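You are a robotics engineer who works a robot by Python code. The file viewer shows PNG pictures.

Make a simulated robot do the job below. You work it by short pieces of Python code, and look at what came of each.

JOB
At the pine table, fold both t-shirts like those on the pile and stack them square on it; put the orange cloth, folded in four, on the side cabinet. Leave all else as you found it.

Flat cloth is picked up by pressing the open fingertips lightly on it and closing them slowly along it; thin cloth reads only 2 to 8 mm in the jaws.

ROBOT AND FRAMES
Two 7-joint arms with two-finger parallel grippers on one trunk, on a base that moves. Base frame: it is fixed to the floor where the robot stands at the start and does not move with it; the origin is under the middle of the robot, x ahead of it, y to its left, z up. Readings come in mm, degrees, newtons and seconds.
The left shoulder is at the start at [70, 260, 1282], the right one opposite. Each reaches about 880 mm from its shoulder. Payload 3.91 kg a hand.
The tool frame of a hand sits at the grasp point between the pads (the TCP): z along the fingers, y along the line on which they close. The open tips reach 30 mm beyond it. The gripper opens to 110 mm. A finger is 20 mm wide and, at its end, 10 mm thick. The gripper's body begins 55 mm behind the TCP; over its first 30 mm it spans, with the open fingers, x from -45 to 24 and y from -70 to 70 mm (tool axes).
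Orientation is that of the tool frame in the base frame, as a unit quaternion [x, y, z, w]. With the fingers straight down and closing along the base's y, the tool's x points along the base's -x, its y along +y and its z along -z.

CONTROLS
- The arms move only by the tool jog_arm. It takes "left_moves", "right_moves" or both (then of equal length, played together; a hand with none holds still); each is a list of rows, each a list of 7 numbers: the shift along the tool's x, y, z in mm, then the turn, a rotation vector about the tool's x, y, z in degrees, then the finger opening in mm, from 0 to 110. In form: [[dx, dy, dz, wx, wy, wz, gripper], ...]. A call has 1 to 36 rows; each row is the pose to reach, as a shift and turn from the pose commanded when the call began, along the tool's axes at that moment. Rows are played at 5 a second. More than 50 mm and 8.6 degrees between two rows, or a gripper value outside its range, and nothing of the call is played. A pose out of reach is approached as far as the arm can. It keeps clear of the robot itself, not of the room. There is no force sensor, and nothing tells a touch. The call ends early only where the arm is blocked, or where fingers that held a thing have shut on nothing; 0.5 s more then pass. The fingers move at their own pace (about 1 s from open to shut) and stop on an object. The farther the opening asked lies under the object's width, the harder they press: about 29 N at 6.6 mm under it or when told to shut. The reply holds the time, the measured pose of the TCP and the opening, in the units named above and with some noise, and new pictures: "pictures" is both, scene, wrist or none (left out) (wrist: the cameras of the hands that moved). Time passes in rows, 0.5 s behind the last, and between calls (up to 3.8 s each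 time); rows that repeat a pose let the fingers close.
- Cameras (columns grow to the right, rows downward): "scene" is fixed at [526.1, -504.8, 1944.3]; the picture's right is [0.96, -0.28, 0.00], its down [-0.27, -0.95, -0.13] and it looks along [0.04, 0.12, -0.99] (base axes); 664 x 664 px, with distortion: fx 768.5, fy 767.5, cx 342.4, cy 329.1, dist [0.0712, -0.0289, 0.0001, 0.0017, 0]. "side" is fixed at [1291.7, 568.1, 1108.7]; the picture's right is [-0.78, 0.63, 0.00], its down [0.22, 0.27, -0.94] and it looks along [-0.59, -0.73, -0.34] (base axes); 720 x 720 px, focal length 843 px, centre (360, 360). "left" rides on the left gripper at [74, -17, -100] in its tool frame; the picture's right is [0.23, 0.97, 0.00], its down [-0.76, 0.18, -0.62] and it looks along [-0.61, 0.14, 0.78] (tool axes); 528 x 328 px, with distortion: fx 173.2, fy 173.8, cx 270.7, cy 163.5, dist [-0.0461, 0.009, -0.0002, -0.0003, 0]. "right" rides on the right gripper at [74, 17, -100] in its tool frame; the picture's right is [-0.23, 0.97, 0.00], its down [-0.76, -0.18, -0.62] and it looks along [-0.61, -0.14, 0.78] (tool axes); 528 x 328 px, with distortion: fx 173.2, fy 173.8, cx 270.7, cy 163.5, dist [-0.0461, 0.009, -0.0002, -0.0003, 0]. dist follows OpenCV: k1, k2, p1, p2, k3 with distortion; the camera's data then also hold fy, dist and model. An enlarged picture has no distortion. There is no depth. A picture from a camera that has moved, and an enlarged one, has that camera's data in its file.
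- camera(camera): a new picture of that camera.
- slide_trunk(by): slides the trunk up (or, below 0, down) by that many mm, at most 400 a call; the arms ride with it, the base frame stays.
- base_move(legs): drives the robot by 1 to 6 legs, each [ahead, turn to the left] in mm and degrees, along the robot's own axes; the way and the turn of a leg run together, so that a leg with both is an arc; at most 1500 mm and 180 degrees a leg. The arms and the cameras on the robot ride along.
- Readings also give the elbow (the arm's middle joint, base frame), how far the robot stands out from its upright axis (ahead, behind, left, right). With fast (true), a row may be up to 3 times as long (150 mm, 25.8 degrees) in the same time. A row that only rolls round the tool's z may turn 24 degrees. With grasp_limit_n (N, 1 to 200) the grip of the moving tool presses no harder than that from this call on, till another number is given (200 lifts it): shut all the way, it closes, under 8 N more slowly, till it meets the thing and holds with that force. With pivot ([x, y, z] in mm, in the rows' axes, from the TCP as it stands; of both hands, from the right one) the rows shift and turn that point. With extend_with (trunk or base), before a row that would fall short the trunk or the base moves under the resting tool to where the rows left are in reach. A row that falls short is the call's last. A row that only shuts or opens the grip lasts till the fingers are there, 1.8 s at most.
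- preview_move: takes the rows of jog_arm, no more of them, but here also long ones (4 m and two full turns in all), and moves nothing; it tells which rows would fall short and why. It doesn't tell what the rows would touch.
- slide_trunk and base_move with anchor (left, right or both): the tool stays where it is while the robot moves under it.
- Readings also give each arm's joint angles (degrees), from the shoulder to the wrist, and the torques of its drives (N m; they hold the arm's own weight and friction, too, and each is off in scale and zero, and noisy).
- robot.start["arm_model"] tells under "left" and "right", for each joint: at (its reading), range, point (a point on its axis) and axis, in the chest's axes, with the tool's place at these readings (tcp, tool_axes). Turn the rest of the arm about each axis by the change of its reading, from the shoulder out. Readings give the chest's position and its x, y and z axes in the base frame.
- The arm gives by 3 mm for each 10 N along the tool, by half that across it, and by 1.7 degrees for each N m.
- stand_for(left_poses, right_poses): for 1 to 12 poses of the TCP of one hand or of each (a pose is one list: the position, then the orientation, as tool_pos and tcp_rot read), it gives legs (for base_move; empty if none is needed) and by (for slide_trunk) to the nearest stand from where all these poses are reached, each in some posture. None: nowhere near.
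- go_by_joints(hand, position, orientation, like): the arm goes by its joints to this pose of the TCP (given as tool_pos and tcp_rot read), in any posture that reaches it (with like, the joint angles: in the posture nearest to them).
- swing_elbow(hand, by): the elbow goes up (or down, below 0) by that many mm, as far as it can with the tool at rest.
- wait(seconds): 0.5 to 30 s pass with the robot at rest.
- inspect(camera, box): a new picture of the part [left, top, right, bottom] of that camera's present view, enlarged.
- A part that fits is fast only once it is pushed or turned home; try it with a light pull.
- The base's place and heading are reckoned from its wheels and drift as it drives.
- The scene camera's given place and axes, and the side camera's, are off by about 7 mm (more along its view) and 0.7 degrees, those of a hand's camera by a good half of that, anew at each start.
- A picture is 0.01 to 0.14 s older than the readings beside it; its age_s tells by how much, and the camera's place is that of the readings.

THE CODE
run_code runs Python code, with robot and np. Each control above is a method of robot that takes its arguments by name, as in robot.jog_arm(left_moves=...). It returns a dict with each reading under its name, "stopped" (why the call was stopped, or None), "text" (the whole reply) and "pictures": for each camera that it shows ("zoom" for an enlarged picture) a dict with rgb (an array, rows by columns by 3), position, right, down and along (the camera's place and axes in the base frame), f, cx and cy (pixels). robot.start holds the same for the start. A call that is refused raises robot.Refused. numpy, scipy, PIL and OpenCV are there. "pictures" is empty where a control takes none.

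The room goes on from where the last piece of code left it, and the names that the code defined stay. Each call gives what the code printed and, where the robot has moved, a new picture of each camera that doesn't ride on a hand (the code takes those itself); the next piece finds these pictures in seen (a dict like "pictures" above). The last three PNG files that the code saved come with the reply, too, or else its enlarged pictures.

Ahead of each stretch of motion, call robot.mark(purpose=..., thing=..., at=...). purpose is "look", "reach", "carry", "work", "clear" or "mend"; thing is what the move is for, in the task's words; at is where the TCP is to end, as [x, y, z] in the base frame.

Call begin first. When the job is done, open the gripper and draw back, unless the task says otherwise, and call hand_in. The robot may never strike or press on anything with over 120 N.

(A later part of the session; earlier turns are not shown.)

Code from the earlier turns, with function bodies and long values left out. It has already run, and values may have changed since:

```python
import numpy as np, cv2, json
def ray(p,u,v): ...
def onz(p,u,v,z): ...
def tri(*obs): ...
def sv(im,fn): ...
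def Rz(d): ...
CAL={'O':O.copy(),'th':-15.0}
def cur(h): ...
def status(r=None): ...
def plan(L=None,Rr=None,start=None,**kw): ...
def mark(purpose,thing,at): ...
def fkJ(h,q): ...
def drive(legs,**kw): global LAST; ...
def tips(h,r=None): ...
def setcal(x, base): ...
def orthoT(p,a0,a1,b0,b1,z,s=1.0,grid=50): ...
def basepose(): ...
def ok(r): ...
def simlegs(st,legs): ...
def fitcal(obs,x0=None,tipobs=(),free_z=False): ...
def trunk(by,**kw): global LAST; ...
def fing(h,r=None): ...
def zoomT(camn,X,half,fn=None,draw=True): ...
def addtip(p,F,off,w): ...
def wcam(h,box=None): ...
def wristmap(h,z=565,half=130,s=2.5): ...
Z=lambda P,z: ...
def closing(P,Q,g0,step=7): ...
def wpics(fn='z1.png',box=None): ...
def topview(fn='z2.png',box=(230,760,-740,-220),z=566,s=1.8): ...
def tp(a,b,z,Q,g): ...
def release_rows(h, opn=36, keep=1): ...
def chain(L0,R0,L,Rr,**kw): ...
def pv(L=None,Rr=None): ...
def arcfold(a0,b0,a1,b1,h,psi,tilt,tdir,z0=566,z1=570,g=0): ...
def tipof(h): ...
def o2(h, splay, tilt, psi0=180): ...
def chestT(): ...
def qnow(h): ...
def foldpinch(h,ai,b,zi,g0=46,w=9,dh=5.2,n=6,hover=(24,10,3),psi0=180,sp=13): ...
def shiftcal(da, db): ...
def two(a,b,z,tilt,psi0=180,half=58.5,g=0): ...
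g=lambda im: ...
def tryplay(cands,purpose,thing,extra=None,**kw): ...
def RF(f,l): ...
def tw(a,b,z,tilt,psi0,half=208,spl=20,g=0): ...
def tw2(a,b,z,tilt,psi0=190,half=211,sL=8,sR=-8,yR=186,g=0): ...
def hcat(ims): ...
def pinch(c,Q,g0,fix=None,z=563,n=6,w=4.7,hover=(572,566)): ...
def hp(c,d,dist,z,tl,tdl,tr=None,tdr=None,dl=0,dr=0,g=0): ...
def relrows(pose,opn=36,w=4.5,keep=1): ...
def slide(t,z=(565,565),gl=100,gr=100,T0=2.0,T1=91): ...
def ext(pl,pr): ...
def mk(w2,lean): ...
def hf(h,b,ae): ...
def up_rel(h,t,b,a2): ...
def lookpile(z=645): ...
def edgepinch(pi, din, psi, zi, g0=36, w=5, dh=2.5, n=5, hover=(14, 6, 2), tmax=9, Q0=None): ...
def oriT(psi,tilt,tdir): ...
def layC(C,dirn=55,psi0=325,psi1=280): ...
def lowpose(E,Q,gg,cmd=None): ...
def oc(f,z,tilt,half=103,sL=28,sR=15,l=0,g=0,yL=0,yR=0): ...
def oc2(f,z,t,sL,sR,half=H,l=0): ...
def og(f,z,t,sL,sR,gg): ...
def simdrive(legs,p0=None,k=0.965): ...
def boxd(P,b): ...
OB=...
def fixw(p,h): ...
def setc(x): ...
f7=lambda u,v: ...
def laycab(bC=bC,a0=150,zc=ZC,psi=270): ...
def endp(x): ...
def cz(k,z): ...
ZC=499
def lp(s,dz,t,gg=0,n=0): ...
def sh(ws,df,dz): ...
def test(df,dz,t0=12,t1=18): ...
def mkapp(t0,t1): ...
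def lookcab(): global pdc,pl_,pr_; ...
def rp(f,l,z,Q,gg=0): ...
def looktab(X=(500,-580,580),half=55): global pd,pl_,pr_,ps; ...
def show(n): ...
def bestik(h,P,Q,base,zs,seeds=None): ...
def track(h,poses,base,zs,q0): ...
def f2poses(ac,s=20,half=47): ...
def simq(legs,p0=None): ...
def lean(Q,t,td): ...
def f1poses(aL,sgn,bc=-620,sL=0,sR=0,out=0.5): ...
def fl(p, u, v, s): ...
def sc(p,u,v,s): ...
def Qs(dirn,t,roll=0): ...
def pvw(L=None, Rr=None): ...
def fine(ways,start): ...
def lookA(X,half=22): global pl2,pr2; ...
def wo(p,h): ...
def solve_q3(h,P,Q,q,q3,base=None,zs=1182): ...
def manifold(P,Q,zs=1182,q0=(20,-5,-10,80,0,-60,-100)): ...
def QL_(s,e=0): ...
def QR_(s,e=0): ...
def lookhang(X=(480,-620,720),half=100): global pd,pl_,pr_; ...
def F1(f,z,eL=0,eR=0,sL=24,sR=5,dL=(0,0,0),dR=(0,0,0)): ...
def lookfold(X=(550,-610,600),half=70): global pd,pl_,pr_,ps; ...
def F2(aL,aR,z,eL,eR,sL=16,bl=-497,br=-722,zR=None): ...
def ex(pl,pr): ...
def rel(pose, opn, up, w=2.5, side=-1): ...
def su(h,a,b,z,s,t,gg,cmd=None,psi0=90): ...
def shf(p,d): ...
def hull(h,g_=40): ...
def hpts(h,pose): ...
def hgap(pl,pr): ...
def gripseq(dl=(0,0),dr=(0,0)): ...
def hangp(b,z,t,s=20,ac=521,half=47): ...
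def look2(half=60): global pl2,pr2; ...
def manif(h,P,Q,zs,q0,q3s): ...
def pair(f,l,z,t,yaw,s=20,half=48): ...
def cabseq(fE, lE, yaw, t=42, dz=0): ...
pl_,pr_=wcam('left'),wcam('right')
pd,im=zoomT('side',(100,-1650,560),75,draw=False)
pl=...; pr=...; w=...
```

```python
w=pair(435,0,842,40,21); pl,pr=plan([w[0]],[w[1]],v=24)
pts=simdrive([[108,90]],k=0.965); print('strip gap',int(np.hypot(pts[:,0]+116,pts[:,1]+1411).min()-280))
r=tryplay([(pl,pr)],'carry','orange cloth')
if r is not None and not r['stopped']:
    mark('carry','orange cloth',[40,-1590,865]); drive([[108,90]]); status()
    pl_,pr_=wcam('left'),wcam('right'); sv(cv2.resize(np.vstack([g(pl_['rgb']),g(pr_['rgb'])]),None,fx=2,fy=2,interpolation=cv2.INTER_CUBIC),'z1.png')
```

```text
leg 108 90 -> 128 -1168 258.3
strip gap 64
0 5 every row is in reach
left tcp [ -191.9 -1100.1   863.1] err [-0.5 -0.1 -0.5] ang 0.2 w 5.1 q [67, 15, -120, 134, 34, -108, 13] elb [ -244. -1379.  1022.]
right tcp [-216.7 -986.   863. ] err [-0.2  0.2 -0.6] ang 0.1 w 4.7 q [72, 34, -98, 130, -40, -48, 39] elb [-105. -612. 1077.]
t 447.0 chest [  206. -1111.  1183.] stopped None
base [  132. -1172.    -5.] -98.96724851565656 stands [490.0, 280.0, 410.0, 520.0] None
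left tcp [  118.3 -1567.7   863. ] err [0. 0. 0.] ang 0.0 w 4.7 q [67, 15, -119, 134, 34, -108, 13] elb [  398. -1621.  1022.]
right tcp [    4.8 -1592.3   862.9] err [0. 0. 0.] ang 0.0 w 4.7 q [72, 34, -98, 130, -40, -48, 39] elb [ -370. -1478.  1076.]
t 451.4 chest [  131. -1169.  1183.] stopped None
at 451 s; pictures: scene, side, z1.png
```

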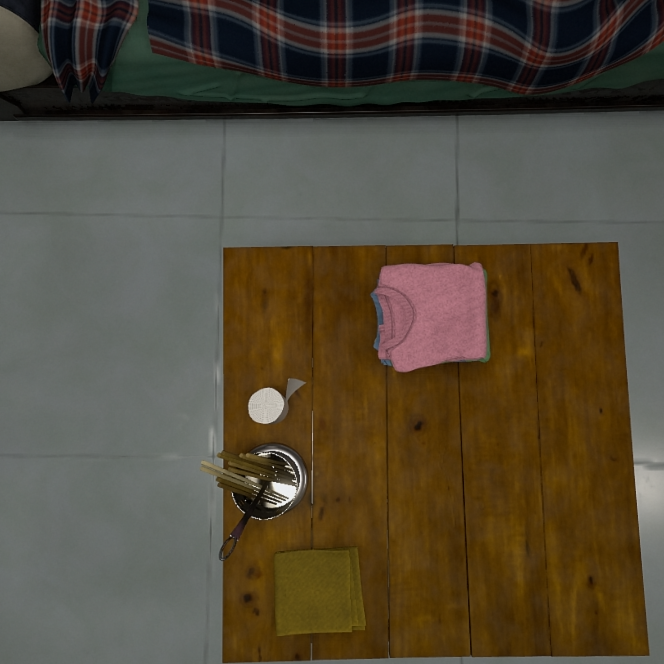

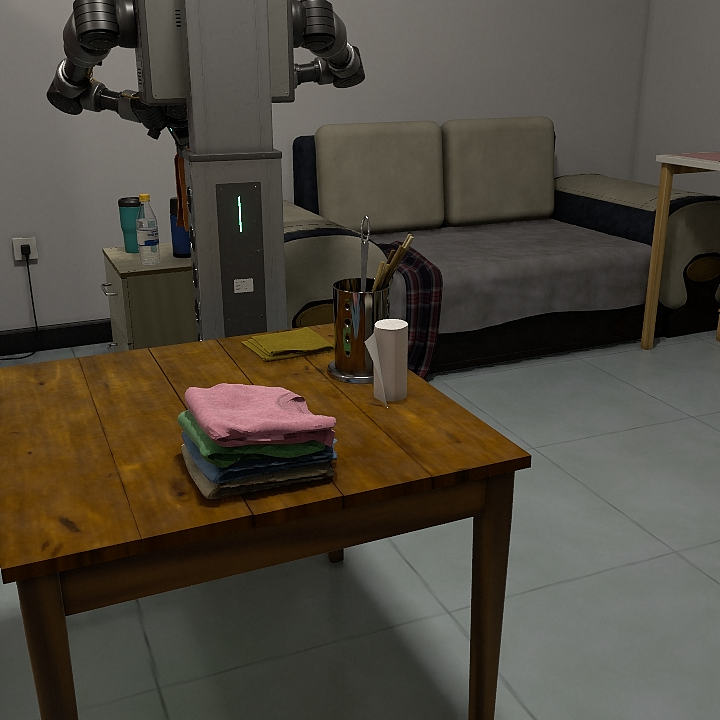

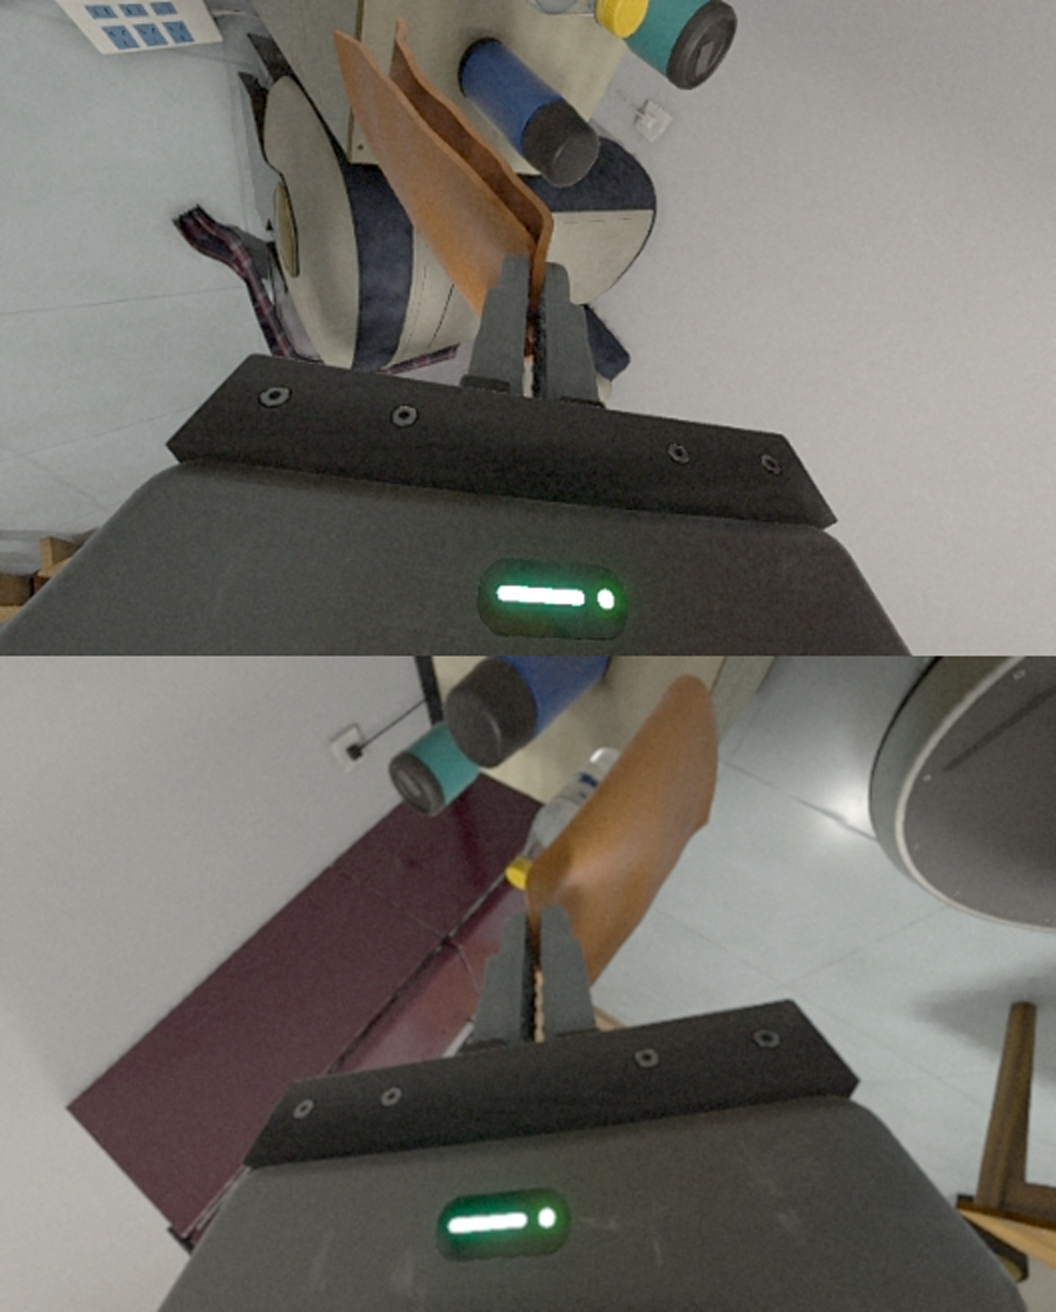

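```python
pl_,pr_=wcam('left'),wcam('right')
pl2=wcam('left',[140,0,330,118]); sv(cv2.resize(g(pl2['rgb']),None,fx=2.4,fy=2.4,interpolation=cv2.INTER_CUBIC),'z1.png')
a=orthoT(pl_,-160,260,-2020,-1540,499,1.6,50); b=orthoT(pr_,-160,360,-2020,-1540,499,1.6,50)
sv(g(np.hstack([a,b])),'z2.png')
print('thermos top',tri(sc(pl_,571,156,2),sc(pr_,476,735-656,2)),'cap',tri(sc(pl_,622,14,2),sc(pr_,519,874-656,2)),'tumbler',tri(sc(pl_,712,48,2),sc(pr_,412,786-656,2)))
print(pl_['position'].round(),pr_['position'].round(),ZC)
```

```text
thermos top (array([   67.6, -1785.3,   680.2]), [2.7, 2.7]) cap (array([  188.4, -1736.6,   705.1]), [2.1, 2.1]) tumbler (array([  191.1, -1950.2,   660.6]), [0.6, 0.6])
[  209. -1493.   906.] [ -109. -1557.   903.] 499
at 452 s; pictures: z1.png, z2.png
```

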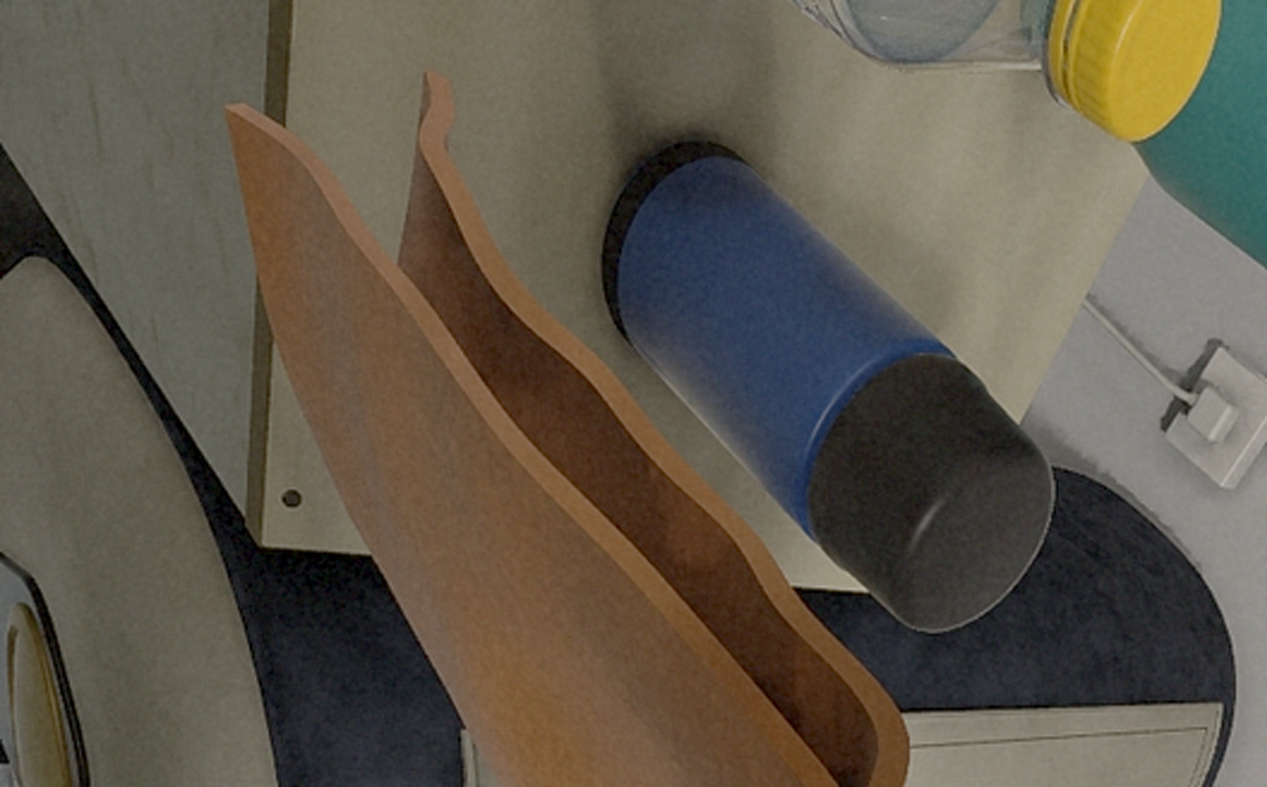

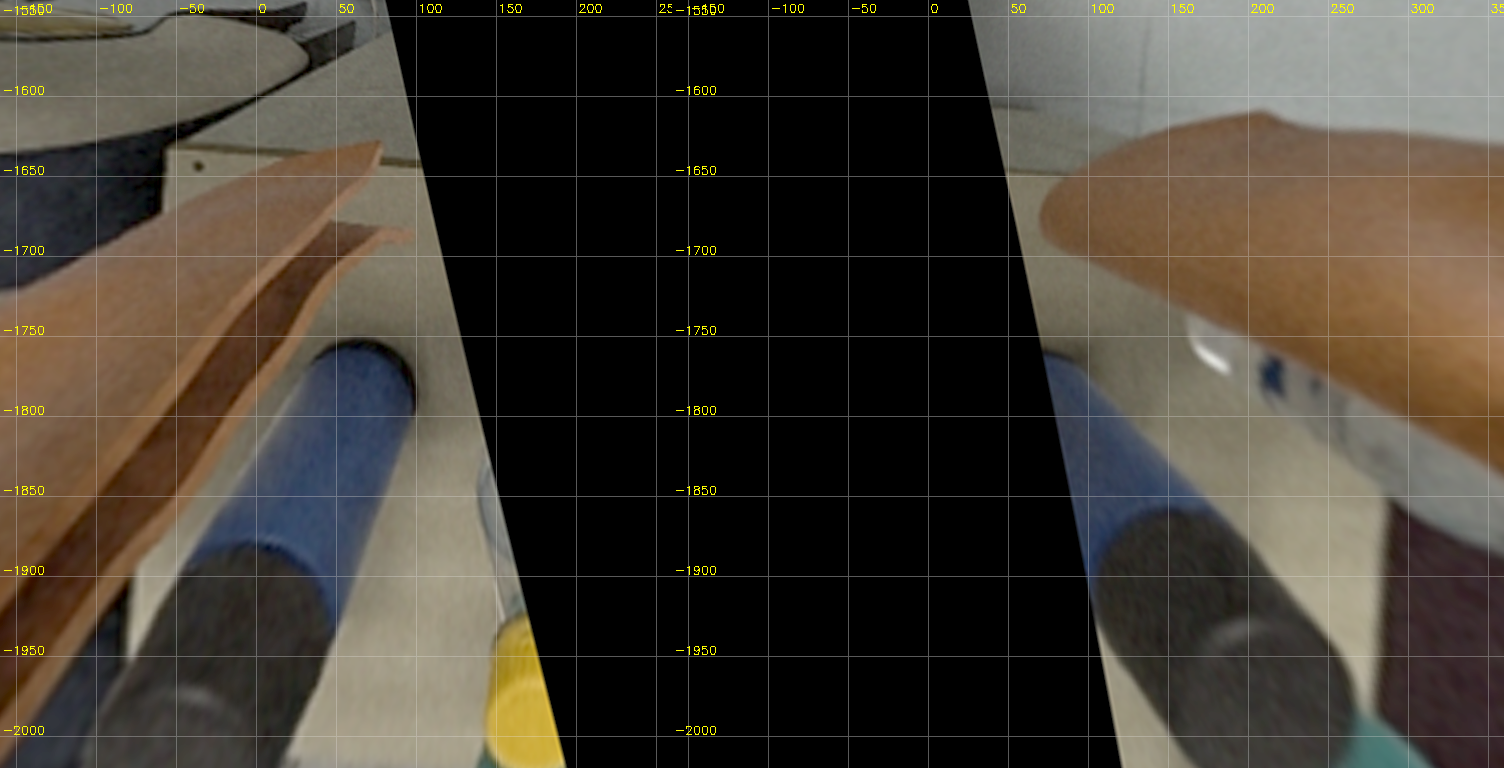

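```python
No=np.array([-56.,-1634,0]); Nn=np.array([-8.,-1579,0]); th0=CAL['th']
CAL['O']=CAL['O']+Rz(th0)@No-Rz(th0-4.0)@Nn; CAL['th']=th0-4.0
print(basepose()); status()
pl_,pr_=wcam('left'),wcam('right'); pl2=wcam('left',[140,0,330,118])
print('NW',onz(*sc(pl2,262,546,2.4),499).round(1),tri(sc(pl2,262,546,2.4),sc(pd,663,557,1.2)),'side only',onz(*sc(pd,663,557,1.2),499).round(1))
print('edge',[onz(*sc(pl2,u,v,2.4),499).round(1)[:2] for u,v in ((292,2),(272,350),(370,555),(862,592))])
print('cover front',tri(sc(pl2,464,730,2.4),sc(pd,748,487,1.2)),'cover rear',tri(sc(pl2,1222,703,2.4),sc(pd,436,277,1.2)))
print('thermos',[onz(*sc(pl2,u,v,2.4),499).round(1)[:2] for u,v in ((625,338),(603,260),(630,178),(690,141),(735,153))])
pl3=wcam('left',[70,10,270,200]); sv(cv2.resize(g(pl3['rgb']),None,fx=2.4,fy=2.4,interpolation=cv2.INTER_CUBIC),'z1.png'); print(pl3['rgb'].shape)
```

```text
(np.float64(147.3770668417484), np.float64(-1105.0696365703504), np.float64(-94.96724851565656))
left tcp [  161.2 -1500.7   863. ] err [0. 0. 0.] ang 0.0 w 4.7 q [67, 15, -119, 134, 34, -108, 13] elb [  444. -1534.  1022.]
right tcp [   49.7 -1533.1   862.9] err [0. 0. 0.] ang 0.0 w 4.7 q [72, 34, -98, 130, -40, -48, 39] elb [ -332. -1446.  1076.]
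t 451.4 chest [  146. -1102.  1183.] stopped None
NW [   -7.6 -1578.7   499. ] (array([   -3.6, -1577.8,   500.9]), [2.3, 2.3]) side only [   -2.4 -1581.1   499. ]
edge [array([  153. , -1579.5]), array([   62.2, -1578.8]), array([   -8.3, -1618.8]), array([  -11. , -1896.9])]
cover front (array([  -77.8, -1662.5,   515.9]), [3.6, 3.6]) cover rear (array([  -82.9, -2400.4,   511.2]), [7.4, 7.4])
thermos [array([   90. , -1706.3]), array([  113.7, -1689.3]), array([  140.4, -1692.3]), array([  156.7, -1711.8]), array([  158.2, -1731.3])]
(328, 528, 3)
at 452 s; pictures: z1.png
```

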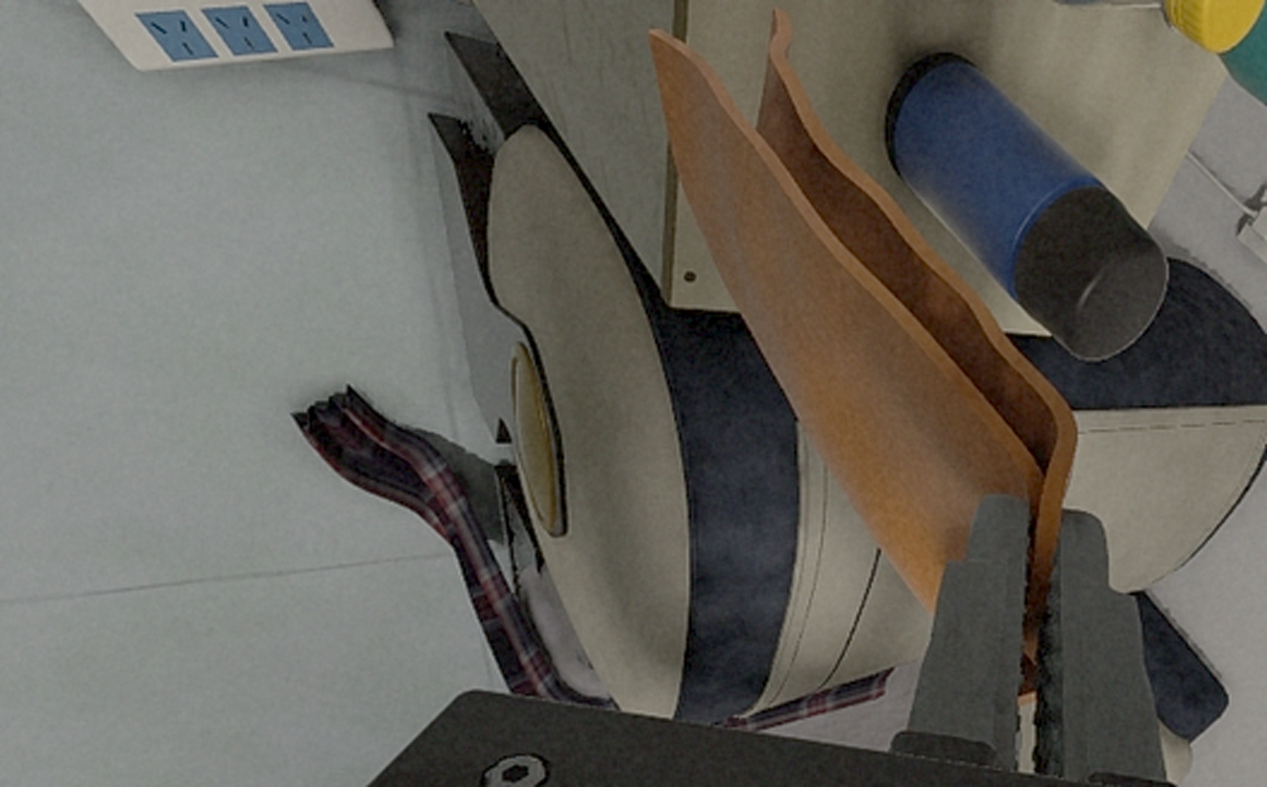

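```python
TH=np.array([122.,-1723.5]); BO=np.array([243.,-1662.])
def rectpts(E,psi,w=124,L=120,n=40):
    d=np.array([np.cos(np.radians(psi)),np.sin(np.radians(psi))]); nn=np.array([-d[1],d[0]])
    u,v=np.meshgrid(np.linspace(0,L,n),np.linspace(-w/2,w/2,n)); return E+u.reshape(-1,1)*d+v.reshape(-1,1)*nn
for psi in (270,276,280,284,288,292,298):
    best=None
    for a in np.arange(15,70,2.):
        for b in np.arange(-1605,-1555,1.):
            X=rectpts(np.array([a,b]),psi)
            if np.hypot(*(X-TH).T).min()<37+3: continue
            ov=((X[:,0]<-8)|(X[:,1]>-1579)).mean()
            if best is None or ov<best[0]: best=(round(ov,3),a,b,round((X[:,1].max()+1579)),round(-8-X[:,0].min()))
    print(psi,best)
```

```text
270 (np.float64(0.147), np.float64(53.0), np.float64(-1564.0), 15, 1)
276 (np.float64(0.091), np.float64(51.0), np.float64(-1570.0), 15, 3)
280 (np.float64(0.064), np.float64(53.0), np.float64(-1573.0), 17, 0)
284 (np.float64(0.054), np.float64(51.0), np.float64(-1576.0), 18, 1)
288 (np.float64(0.051), np.float64(45.0), np.float64(-1580.0), 18, 6)
292 (np.float64(0.049), np.float64(45.0), np.float64(-1582.0), 20, 4)
298 (np.float64(0.052), np.float64(37.0), np.float64(-1587.0), 21, 10)
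at 452 s; pictures: none, as the robot has not moved
```

```python
EE=np.array([47.,-1566.]); PSI=283.
def cp(u,h,t=40,v=0,s=20,half=48,du=0,dh=0,gg=0,psi=None):
    p0=PSI if psi is None else psi
    d=np.array([np.cos(np.radians(p0)),np.sin(np.radians(p0))]); n=np.array([-d[1],d[0]]); c=EE+d*u+n*v
    return tp(*(c+n*half+d*du),499+h+dh,o2('left',s,t,p0),gg),tp(*(c-n*half-d*du),499+h-dh,o2('right',s,t,p0),gg)
def uvh(X):
    d=np.array([np.cos(np.radians(PSI)),np.sin(np.radians(PSI))]); n=np.array([-d[1],d[0]]); X=np.array(X,float)
    return np.array([(X[:2]-EE)@d,(X[:2]-EE)@n,X[2]-499]).round(1)
def clear(pl,pr):
    out={'thermos':1e9,'bottle':1e9,'cab':1e9,'sofa':1e9}
    for h,ps_ in (('left',pl),('right',pr)):
        for p in ps_ or []:
            X=hpts(h,p)
            cyl=lambda c,r,top:np.hypot(np.maximum(0,np.hypot(*(X[:,:2]-c).T)-r),np.maximum(0,X[:,2]-top)).min()
            out['thermos']=min(out['thermos'],cyl(TH,37,683)); out['bottle']=min(out['bottle'],cyl(BO,32,712))
            out['cab']=min(out['cab'],np.hypot(boxd(X,(-8,349,-1950,-1579)),np.maximum(0,X[:,2]-499)).min())
            out['sofa']=min(out['sofa'],np.hypot(np.maximum(0,np.hypot(X[:,0]+240,X[:,2]-370)-215),np.maximum(0,X[:,1]+1555)).min())
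    return {k:round(float(v_)) for k,v_ in out.items()}
print('now',uvh(tipof('left')),uvh(tipof('right')))
seq=[cp(-40,290),cp(-48,195),cp(42,188),cp(100,128),cp(92,95),cp(68,60),cp(42,36),cp(17,15)]
pl,pr=plan([w[0] for w in seq],[w[1] for w in seq],v=30); print(len(pl),pv(pl,pr)[:300],clear(pl,pr))
# hanging corners
X1=[uvh(o+d*(k)) for o,d in [ray(*sc(pl2,228,104,2.4))] for k in [(tipof('left')[2]-232-o[2])/d[2]]]
X2=[uvh(o+d*(k)) for o,d in [ray(*sc(pl2,427,72,2.4))] for k in [(tipof('left')[2]-228-o[2])/d[2]]]
print(X1,X2,'near corner',uvh(tri(sc(pl2,228,104,2.4),sc(pr_,708,822-656,2))[0]),tri(sc(pl2,228,104,2.4),sc(pr_,708,822-656,2))[1])
```

```text
now [-19.3 116.8 342.5] [-13.9  21.3 342.4]
19 every row is in reach {'thermos': 31, 'bottle': 45, 'cab': 9, 'sofa': 2}
[array([-14.9, 117.7, 110.5])] [array([ 25.5, 126.8, 114.5])] near corner [-18.2 120.  116.4] [1.6, 1.6]
at 452 s; pictures: scene, side
```

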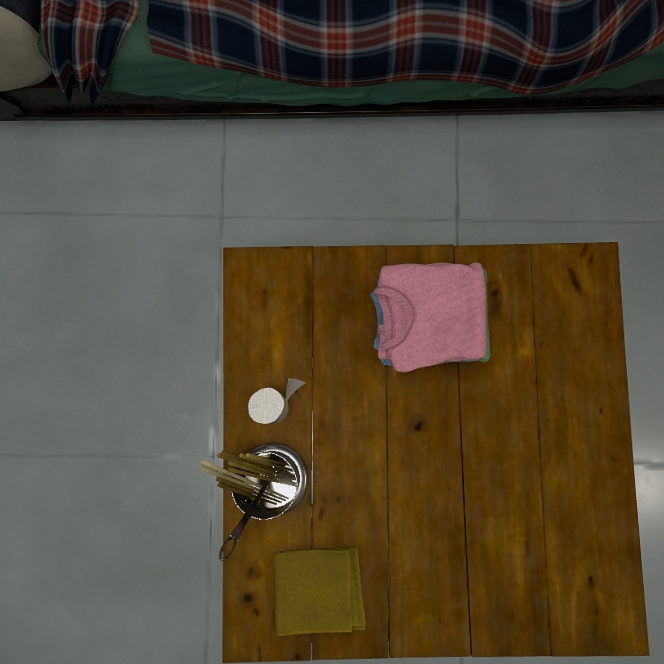

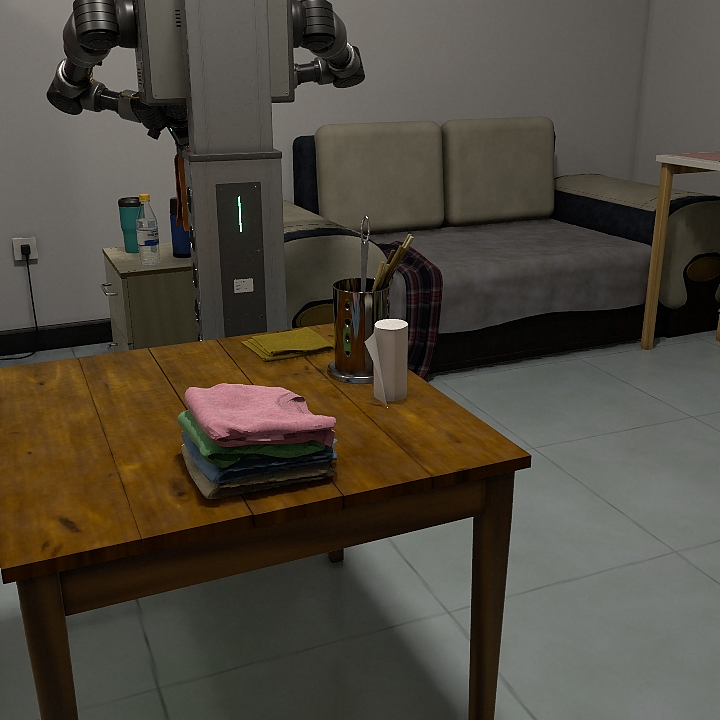

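```python
def onb(p,u,v,b):
    o,d=ray(p,u,v); return (o+d*(b-o[1])/d[1])
print('cover edge',[onb(*sc(pl3,u,v,2.4),-1662).round(0)[[0,2]].tolist() for u,v in ((798,420),(795,540),(782,640),(760,710))])
print('cover edge side',[onb(*sc(pd,u,v,1.2),-1662).round(0)[[0,2]].tolist() for u,v in ((748,487),(800,446),(863,412))])
print('rear cover side',[onb(*sc(pd,u,v,1.2),-2400).round(0)[[0,2]].tolist() for u,v in ((436,277),(520,225),(640,196),(800,185))])
for b in (-1560,-1580,-1600):
    print(b,'rim left',[onb(*sc(pl3,u,v,2.4),b).round(0)[[0,2]].tolist() for u,v in ((652,310),(675,400),(690,520),(688,640),(678,715))],'side',[onb(*sc(pd,u,v,1.2),b).round(0)[[0,2]].tolist() for u,v in ((697,863),(705,700),(760,570),(863,487))])
X=hpts('right',pr[-1]); k=np.argsort(np.hypot(np.maximum(0,np.hypot(X[:,0]+240,X[:,2]-370)-215),np.maximum(0,X[:,1]+1555)))[:4]; print(X[k].round())
```

```text
cover edge [[-79.0, 518.0], [-175.0, 549.0], [-291.0, 566.0], [-423.0, 560.0]]
cover edge side [[-75.0, 514.0], [-106.0, 534.0], [-143.0, 550.0]]
rear cover side [[-76.0, 508.0], [-137.0, 539.0], [-222.0, 554.0], [-338.0, 554.0]]
-1560 rim left [[4.0, 522.0], [-28.0, 558.0], [-92.0, 590.0], [-199.0, 604.0], [-308.0, 600.0]] side [[-7.0, 333.0], [-16.0, 424.0], [-50.0, 492.0], [-109.0, 532.0]]
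-1580 rim left [[-31.0, 467.0], [-67.0, 509.0], [-140.0, 545.0], [-263.0, 561.0], [-387.0, 556.0]] side [[-12.0, 327.0], [-21.0, 418.0], [-55.0, 487.0], [-115.0, 527.0]]
-1600 rim left [[-65.0, 412.0], [-106.0, 459.0], [-188.0, 500.0], [-326.0, 517.0], [-467.0, 513.0]] side [[-18.0, 321.0], [-27.0, 413.0], [-61.0, 482.0], [-121.0, 522.0]]
[[ -143. -1560.   565.]
 [ -147. -1545.   553.]
 [ -153. -1550.   580.]
 [ -140. -1575.   578.]]
at 452 s; pictures: none, as the robot has not moved
```

```python
seq=[cp(-42,280),cp(-48,200),cp(-15,189),cp(36,187)]
pl,pr=plan([w[0] for w in seq],[w[1] for w in seq],v=lambda s:26 if s<2 else 16)
def ex(pl,pr):
    s2=[cp(70,155),cp(100,128),cp(92,95),cp(68,60),cp(42,36),cp(17,15)]
    return pl+[w[0] for w in s2],pr+[w[1] for w in s2]
tryplay([(pl,pr)],'work','orange cloth',ex)
def lookc():
    global pl_,pr_
    pl_,pr_=wcam('left'),wcam('right'); sv(cv2.resize(np.vstack([g(pl_['rgb']),g(pr_['rgb'])]),None,fx=2,fy=2,interpolation=cv2.INTER_CUBIC),'z1.png')
    ims=[]
    for p in (pl_,pr_):
        im=orthoT(p,-60,200,-1770,-1500,502,2.6,50)
        cv2.polylines(im,[np.round(np.array([[(-8+60)*2.6,(1770-1500)*2.6],[(-8+60)*2.6,79*2.6],[260*2.6,79*2.6]])).astype(np.int32)],False,(0,255,0),1)
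        cv2.circle(im,(int((TH[0]+60)*2.6),int((-1500-TH[1])*2.6)),int(37*2.6),(0,255,0),1)
        d=np.array([np.cos(np.radians(PSI)),np.sin(np.radians(PSI))]); n=np.array([-d[1],d[0]])
        q=np.array([EE+n*62,EE-n*62,EE-n*62+d*120,EE+n*62+d*120]); cv2.polylines(im,[np.round(np.c_[(q[:,0]+60)*2.6,(-1500-q[:,1])*2.6]).astype(np.int32)],True,(0,0,255),1)
        ims.append(im)
    sv(g(np.hstack(ims)),'z2.png')
lookc()
```

```text
0 14 every row is in reach
left tcp [  108.5 -1570.1   707.4] err [ 0.7  0.2 -0.2] ang 0.3 w 4.7 q [42, 15, -99, 100, 22, -76, 0] elb [  447. -1442.   900.]
right tcp [   -5.6 -1596.9   707.6] err [ 0.2 -0.4  0. ] ang 0.4 w 4.7 q [51, 38, -95, 101, -12, -30, 1] elb [ -346. -1378.   981.]
t 455.1 chest [  146. -1102.  1183.] stopped None
at 455 s; pictures: scene, side, z1.png, z2.png
```

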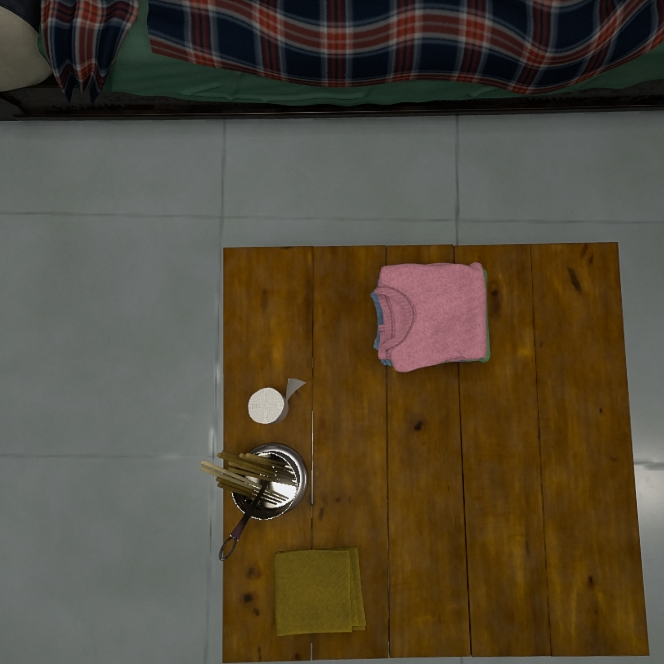

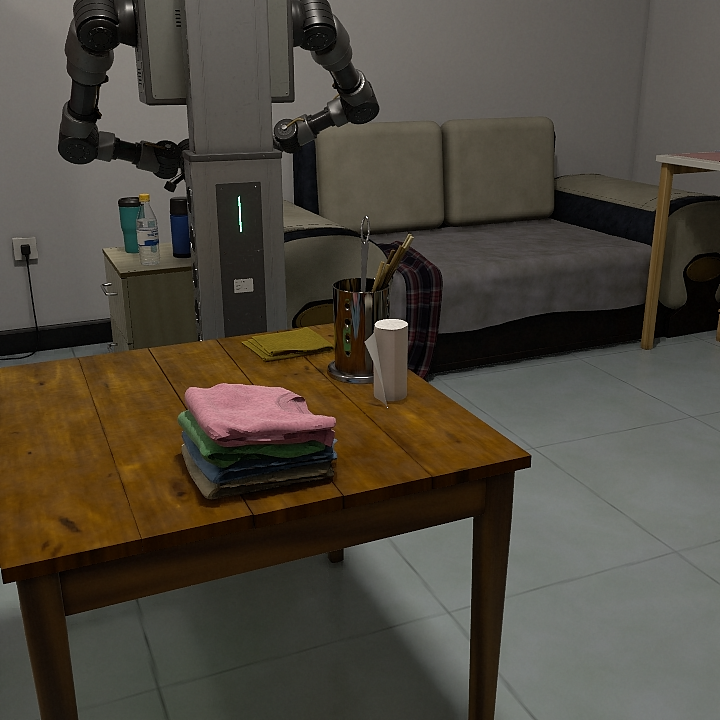

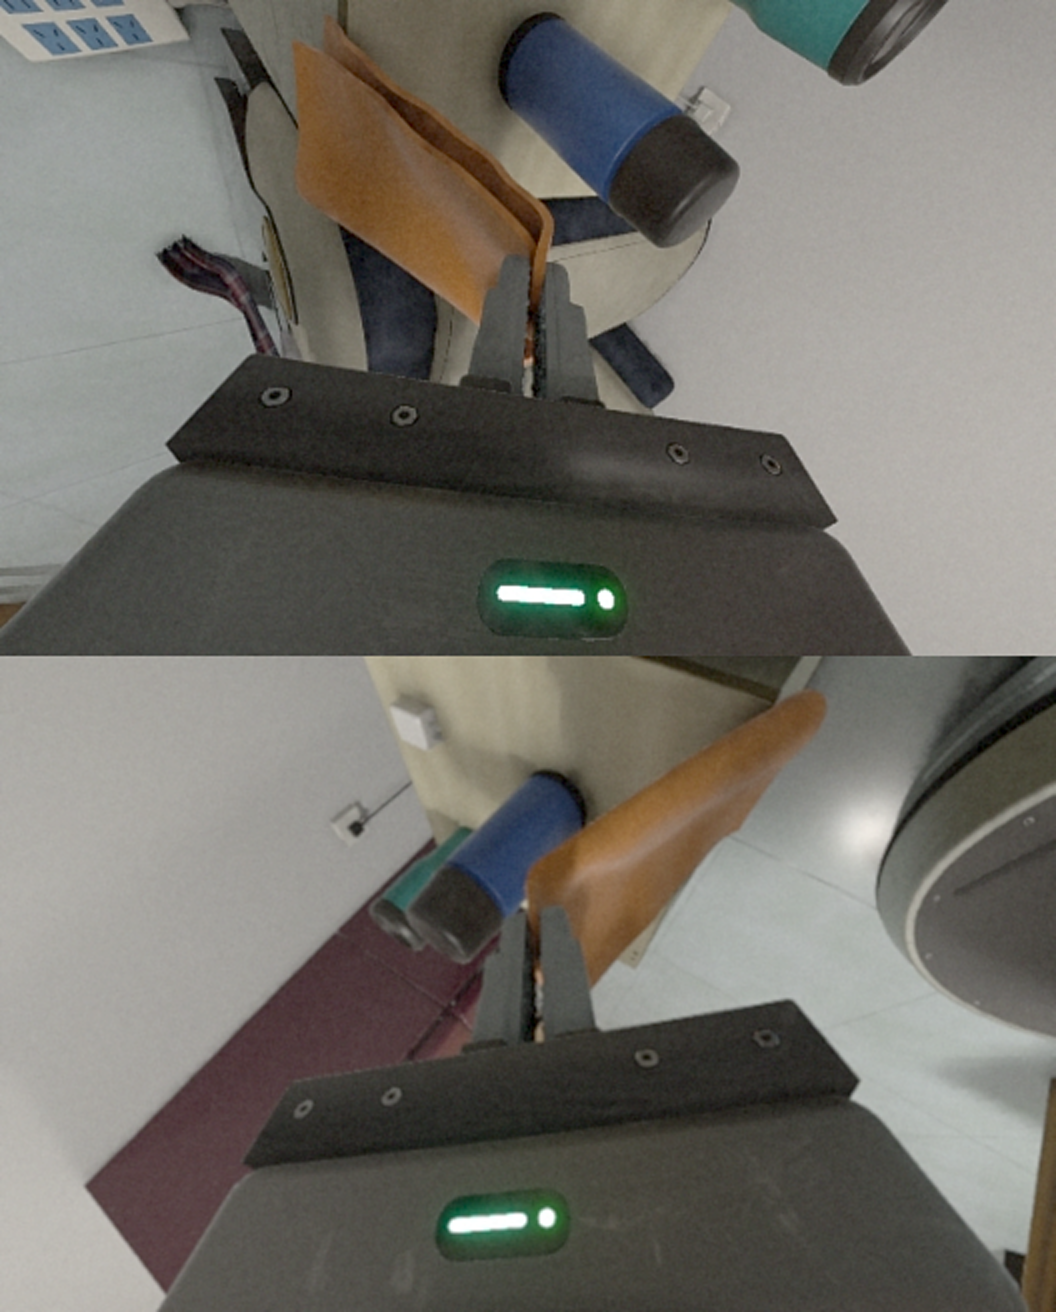

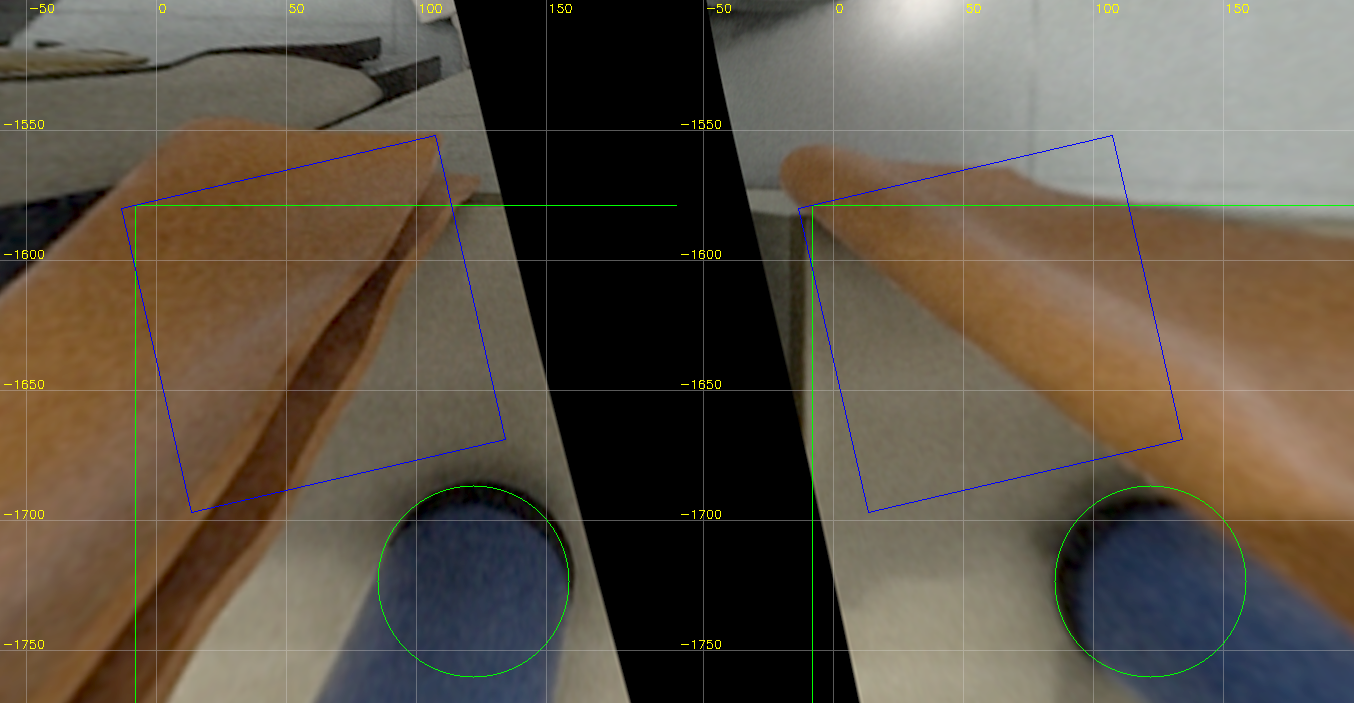

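```python
seq=[cp(70,186),cp(98,178)]
pl,pr=plan([w[0] for w in seq],[w[1] for w in seq],v=16)
print(clear(pl,pr))
def ex(pl,pr):
    s2=[cp(102,150),cp(100,128),cp(92,95),cp(68,60),cp(42,36),cp(17,15)]
    return pl+[w[0] for w in s2],pr+[w[1] for w in s2]
tryplay([(pl,pr)],'work','orange cloth',ex); lookc()
```

```text
{'thermos': 31, 'bottle': 66, 'cab': 172, 'sofa': 148}
0 6 every row is in reach
left tcp [  121.4 -1630.6   698.8] err [-0.3  0.2  0.2] ang 0.3 w 4.7 q [37, 16, -82, 92, 9, -67, -3] elb [  453. -1423.   886.]
right tcp [    8.1 -1656.9   698.6] err [-0.1  0.1  0. ] ang 0.4 w 4.7 q [53, 31, -93, 88, -16, -24, 2] elb [ -309. -1408.   979.]
t 457.1 chest [  146. -1102.  1183.] stopped None
at 457 s; pictures: scene, side, z1.png, z2.png
```

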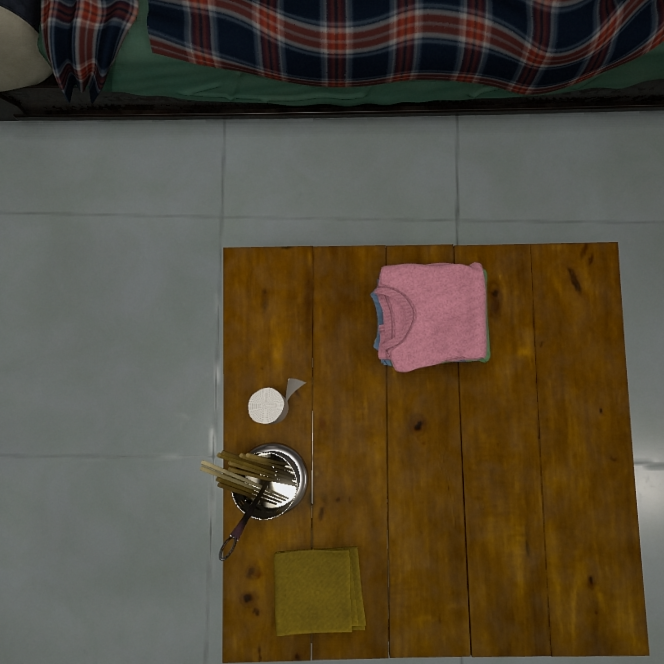

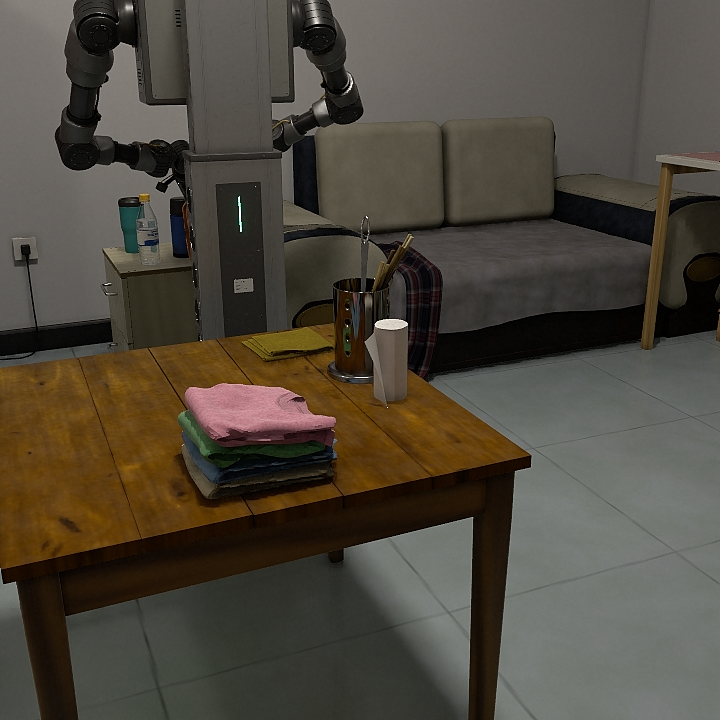

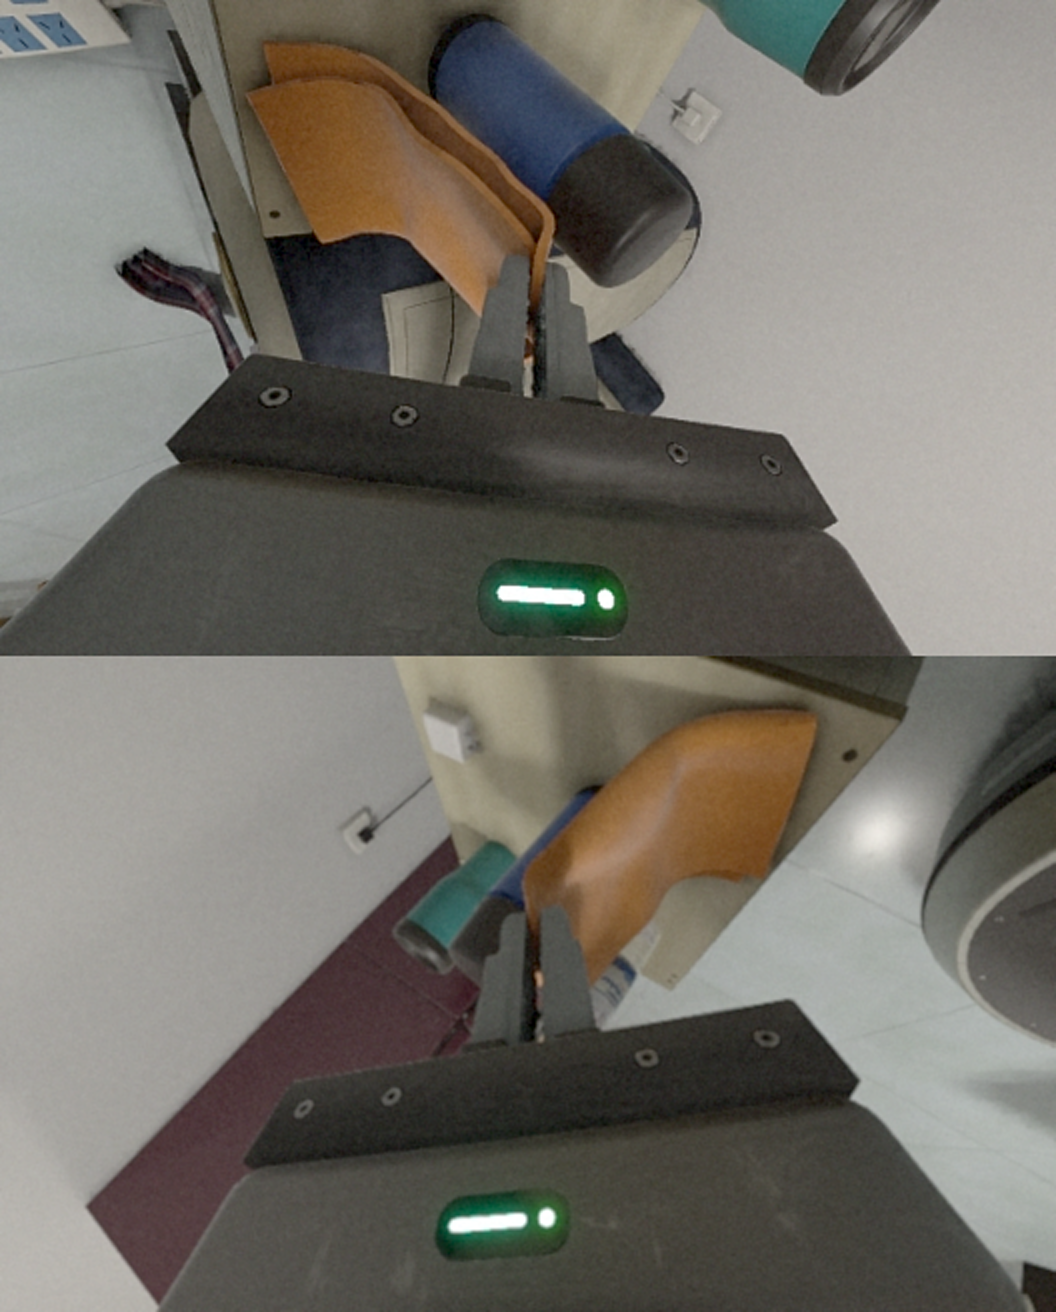

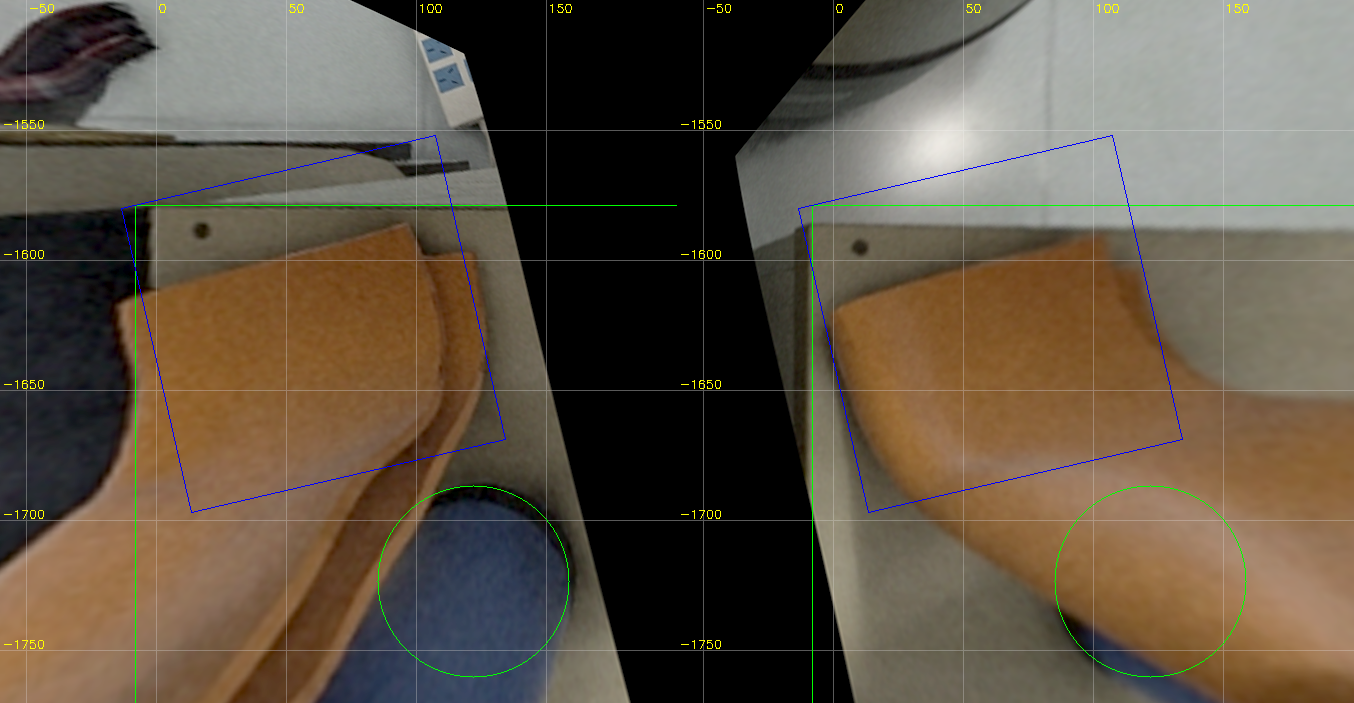

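```python
pl2=wcam('left',[110,5,260,135]); sv(cv2.resize(g(pl2['rgb']),None,fx=2.4,fy=2.4,interpolation=cv2.INTER_CUBIC),'z1.png')
pr2=wcam('right',[300,10,450,140]); sv(cv2.resize(g(pr2['rgb']),None,fx=2.4,fy=2.4,interpolation=cv2.INTER_CUBIC),'z2.png'); print(pl2['rgb'].shape)
```

```text
(328, 528, 3)
at 458 s; pictures: z1.png, z2.png
```

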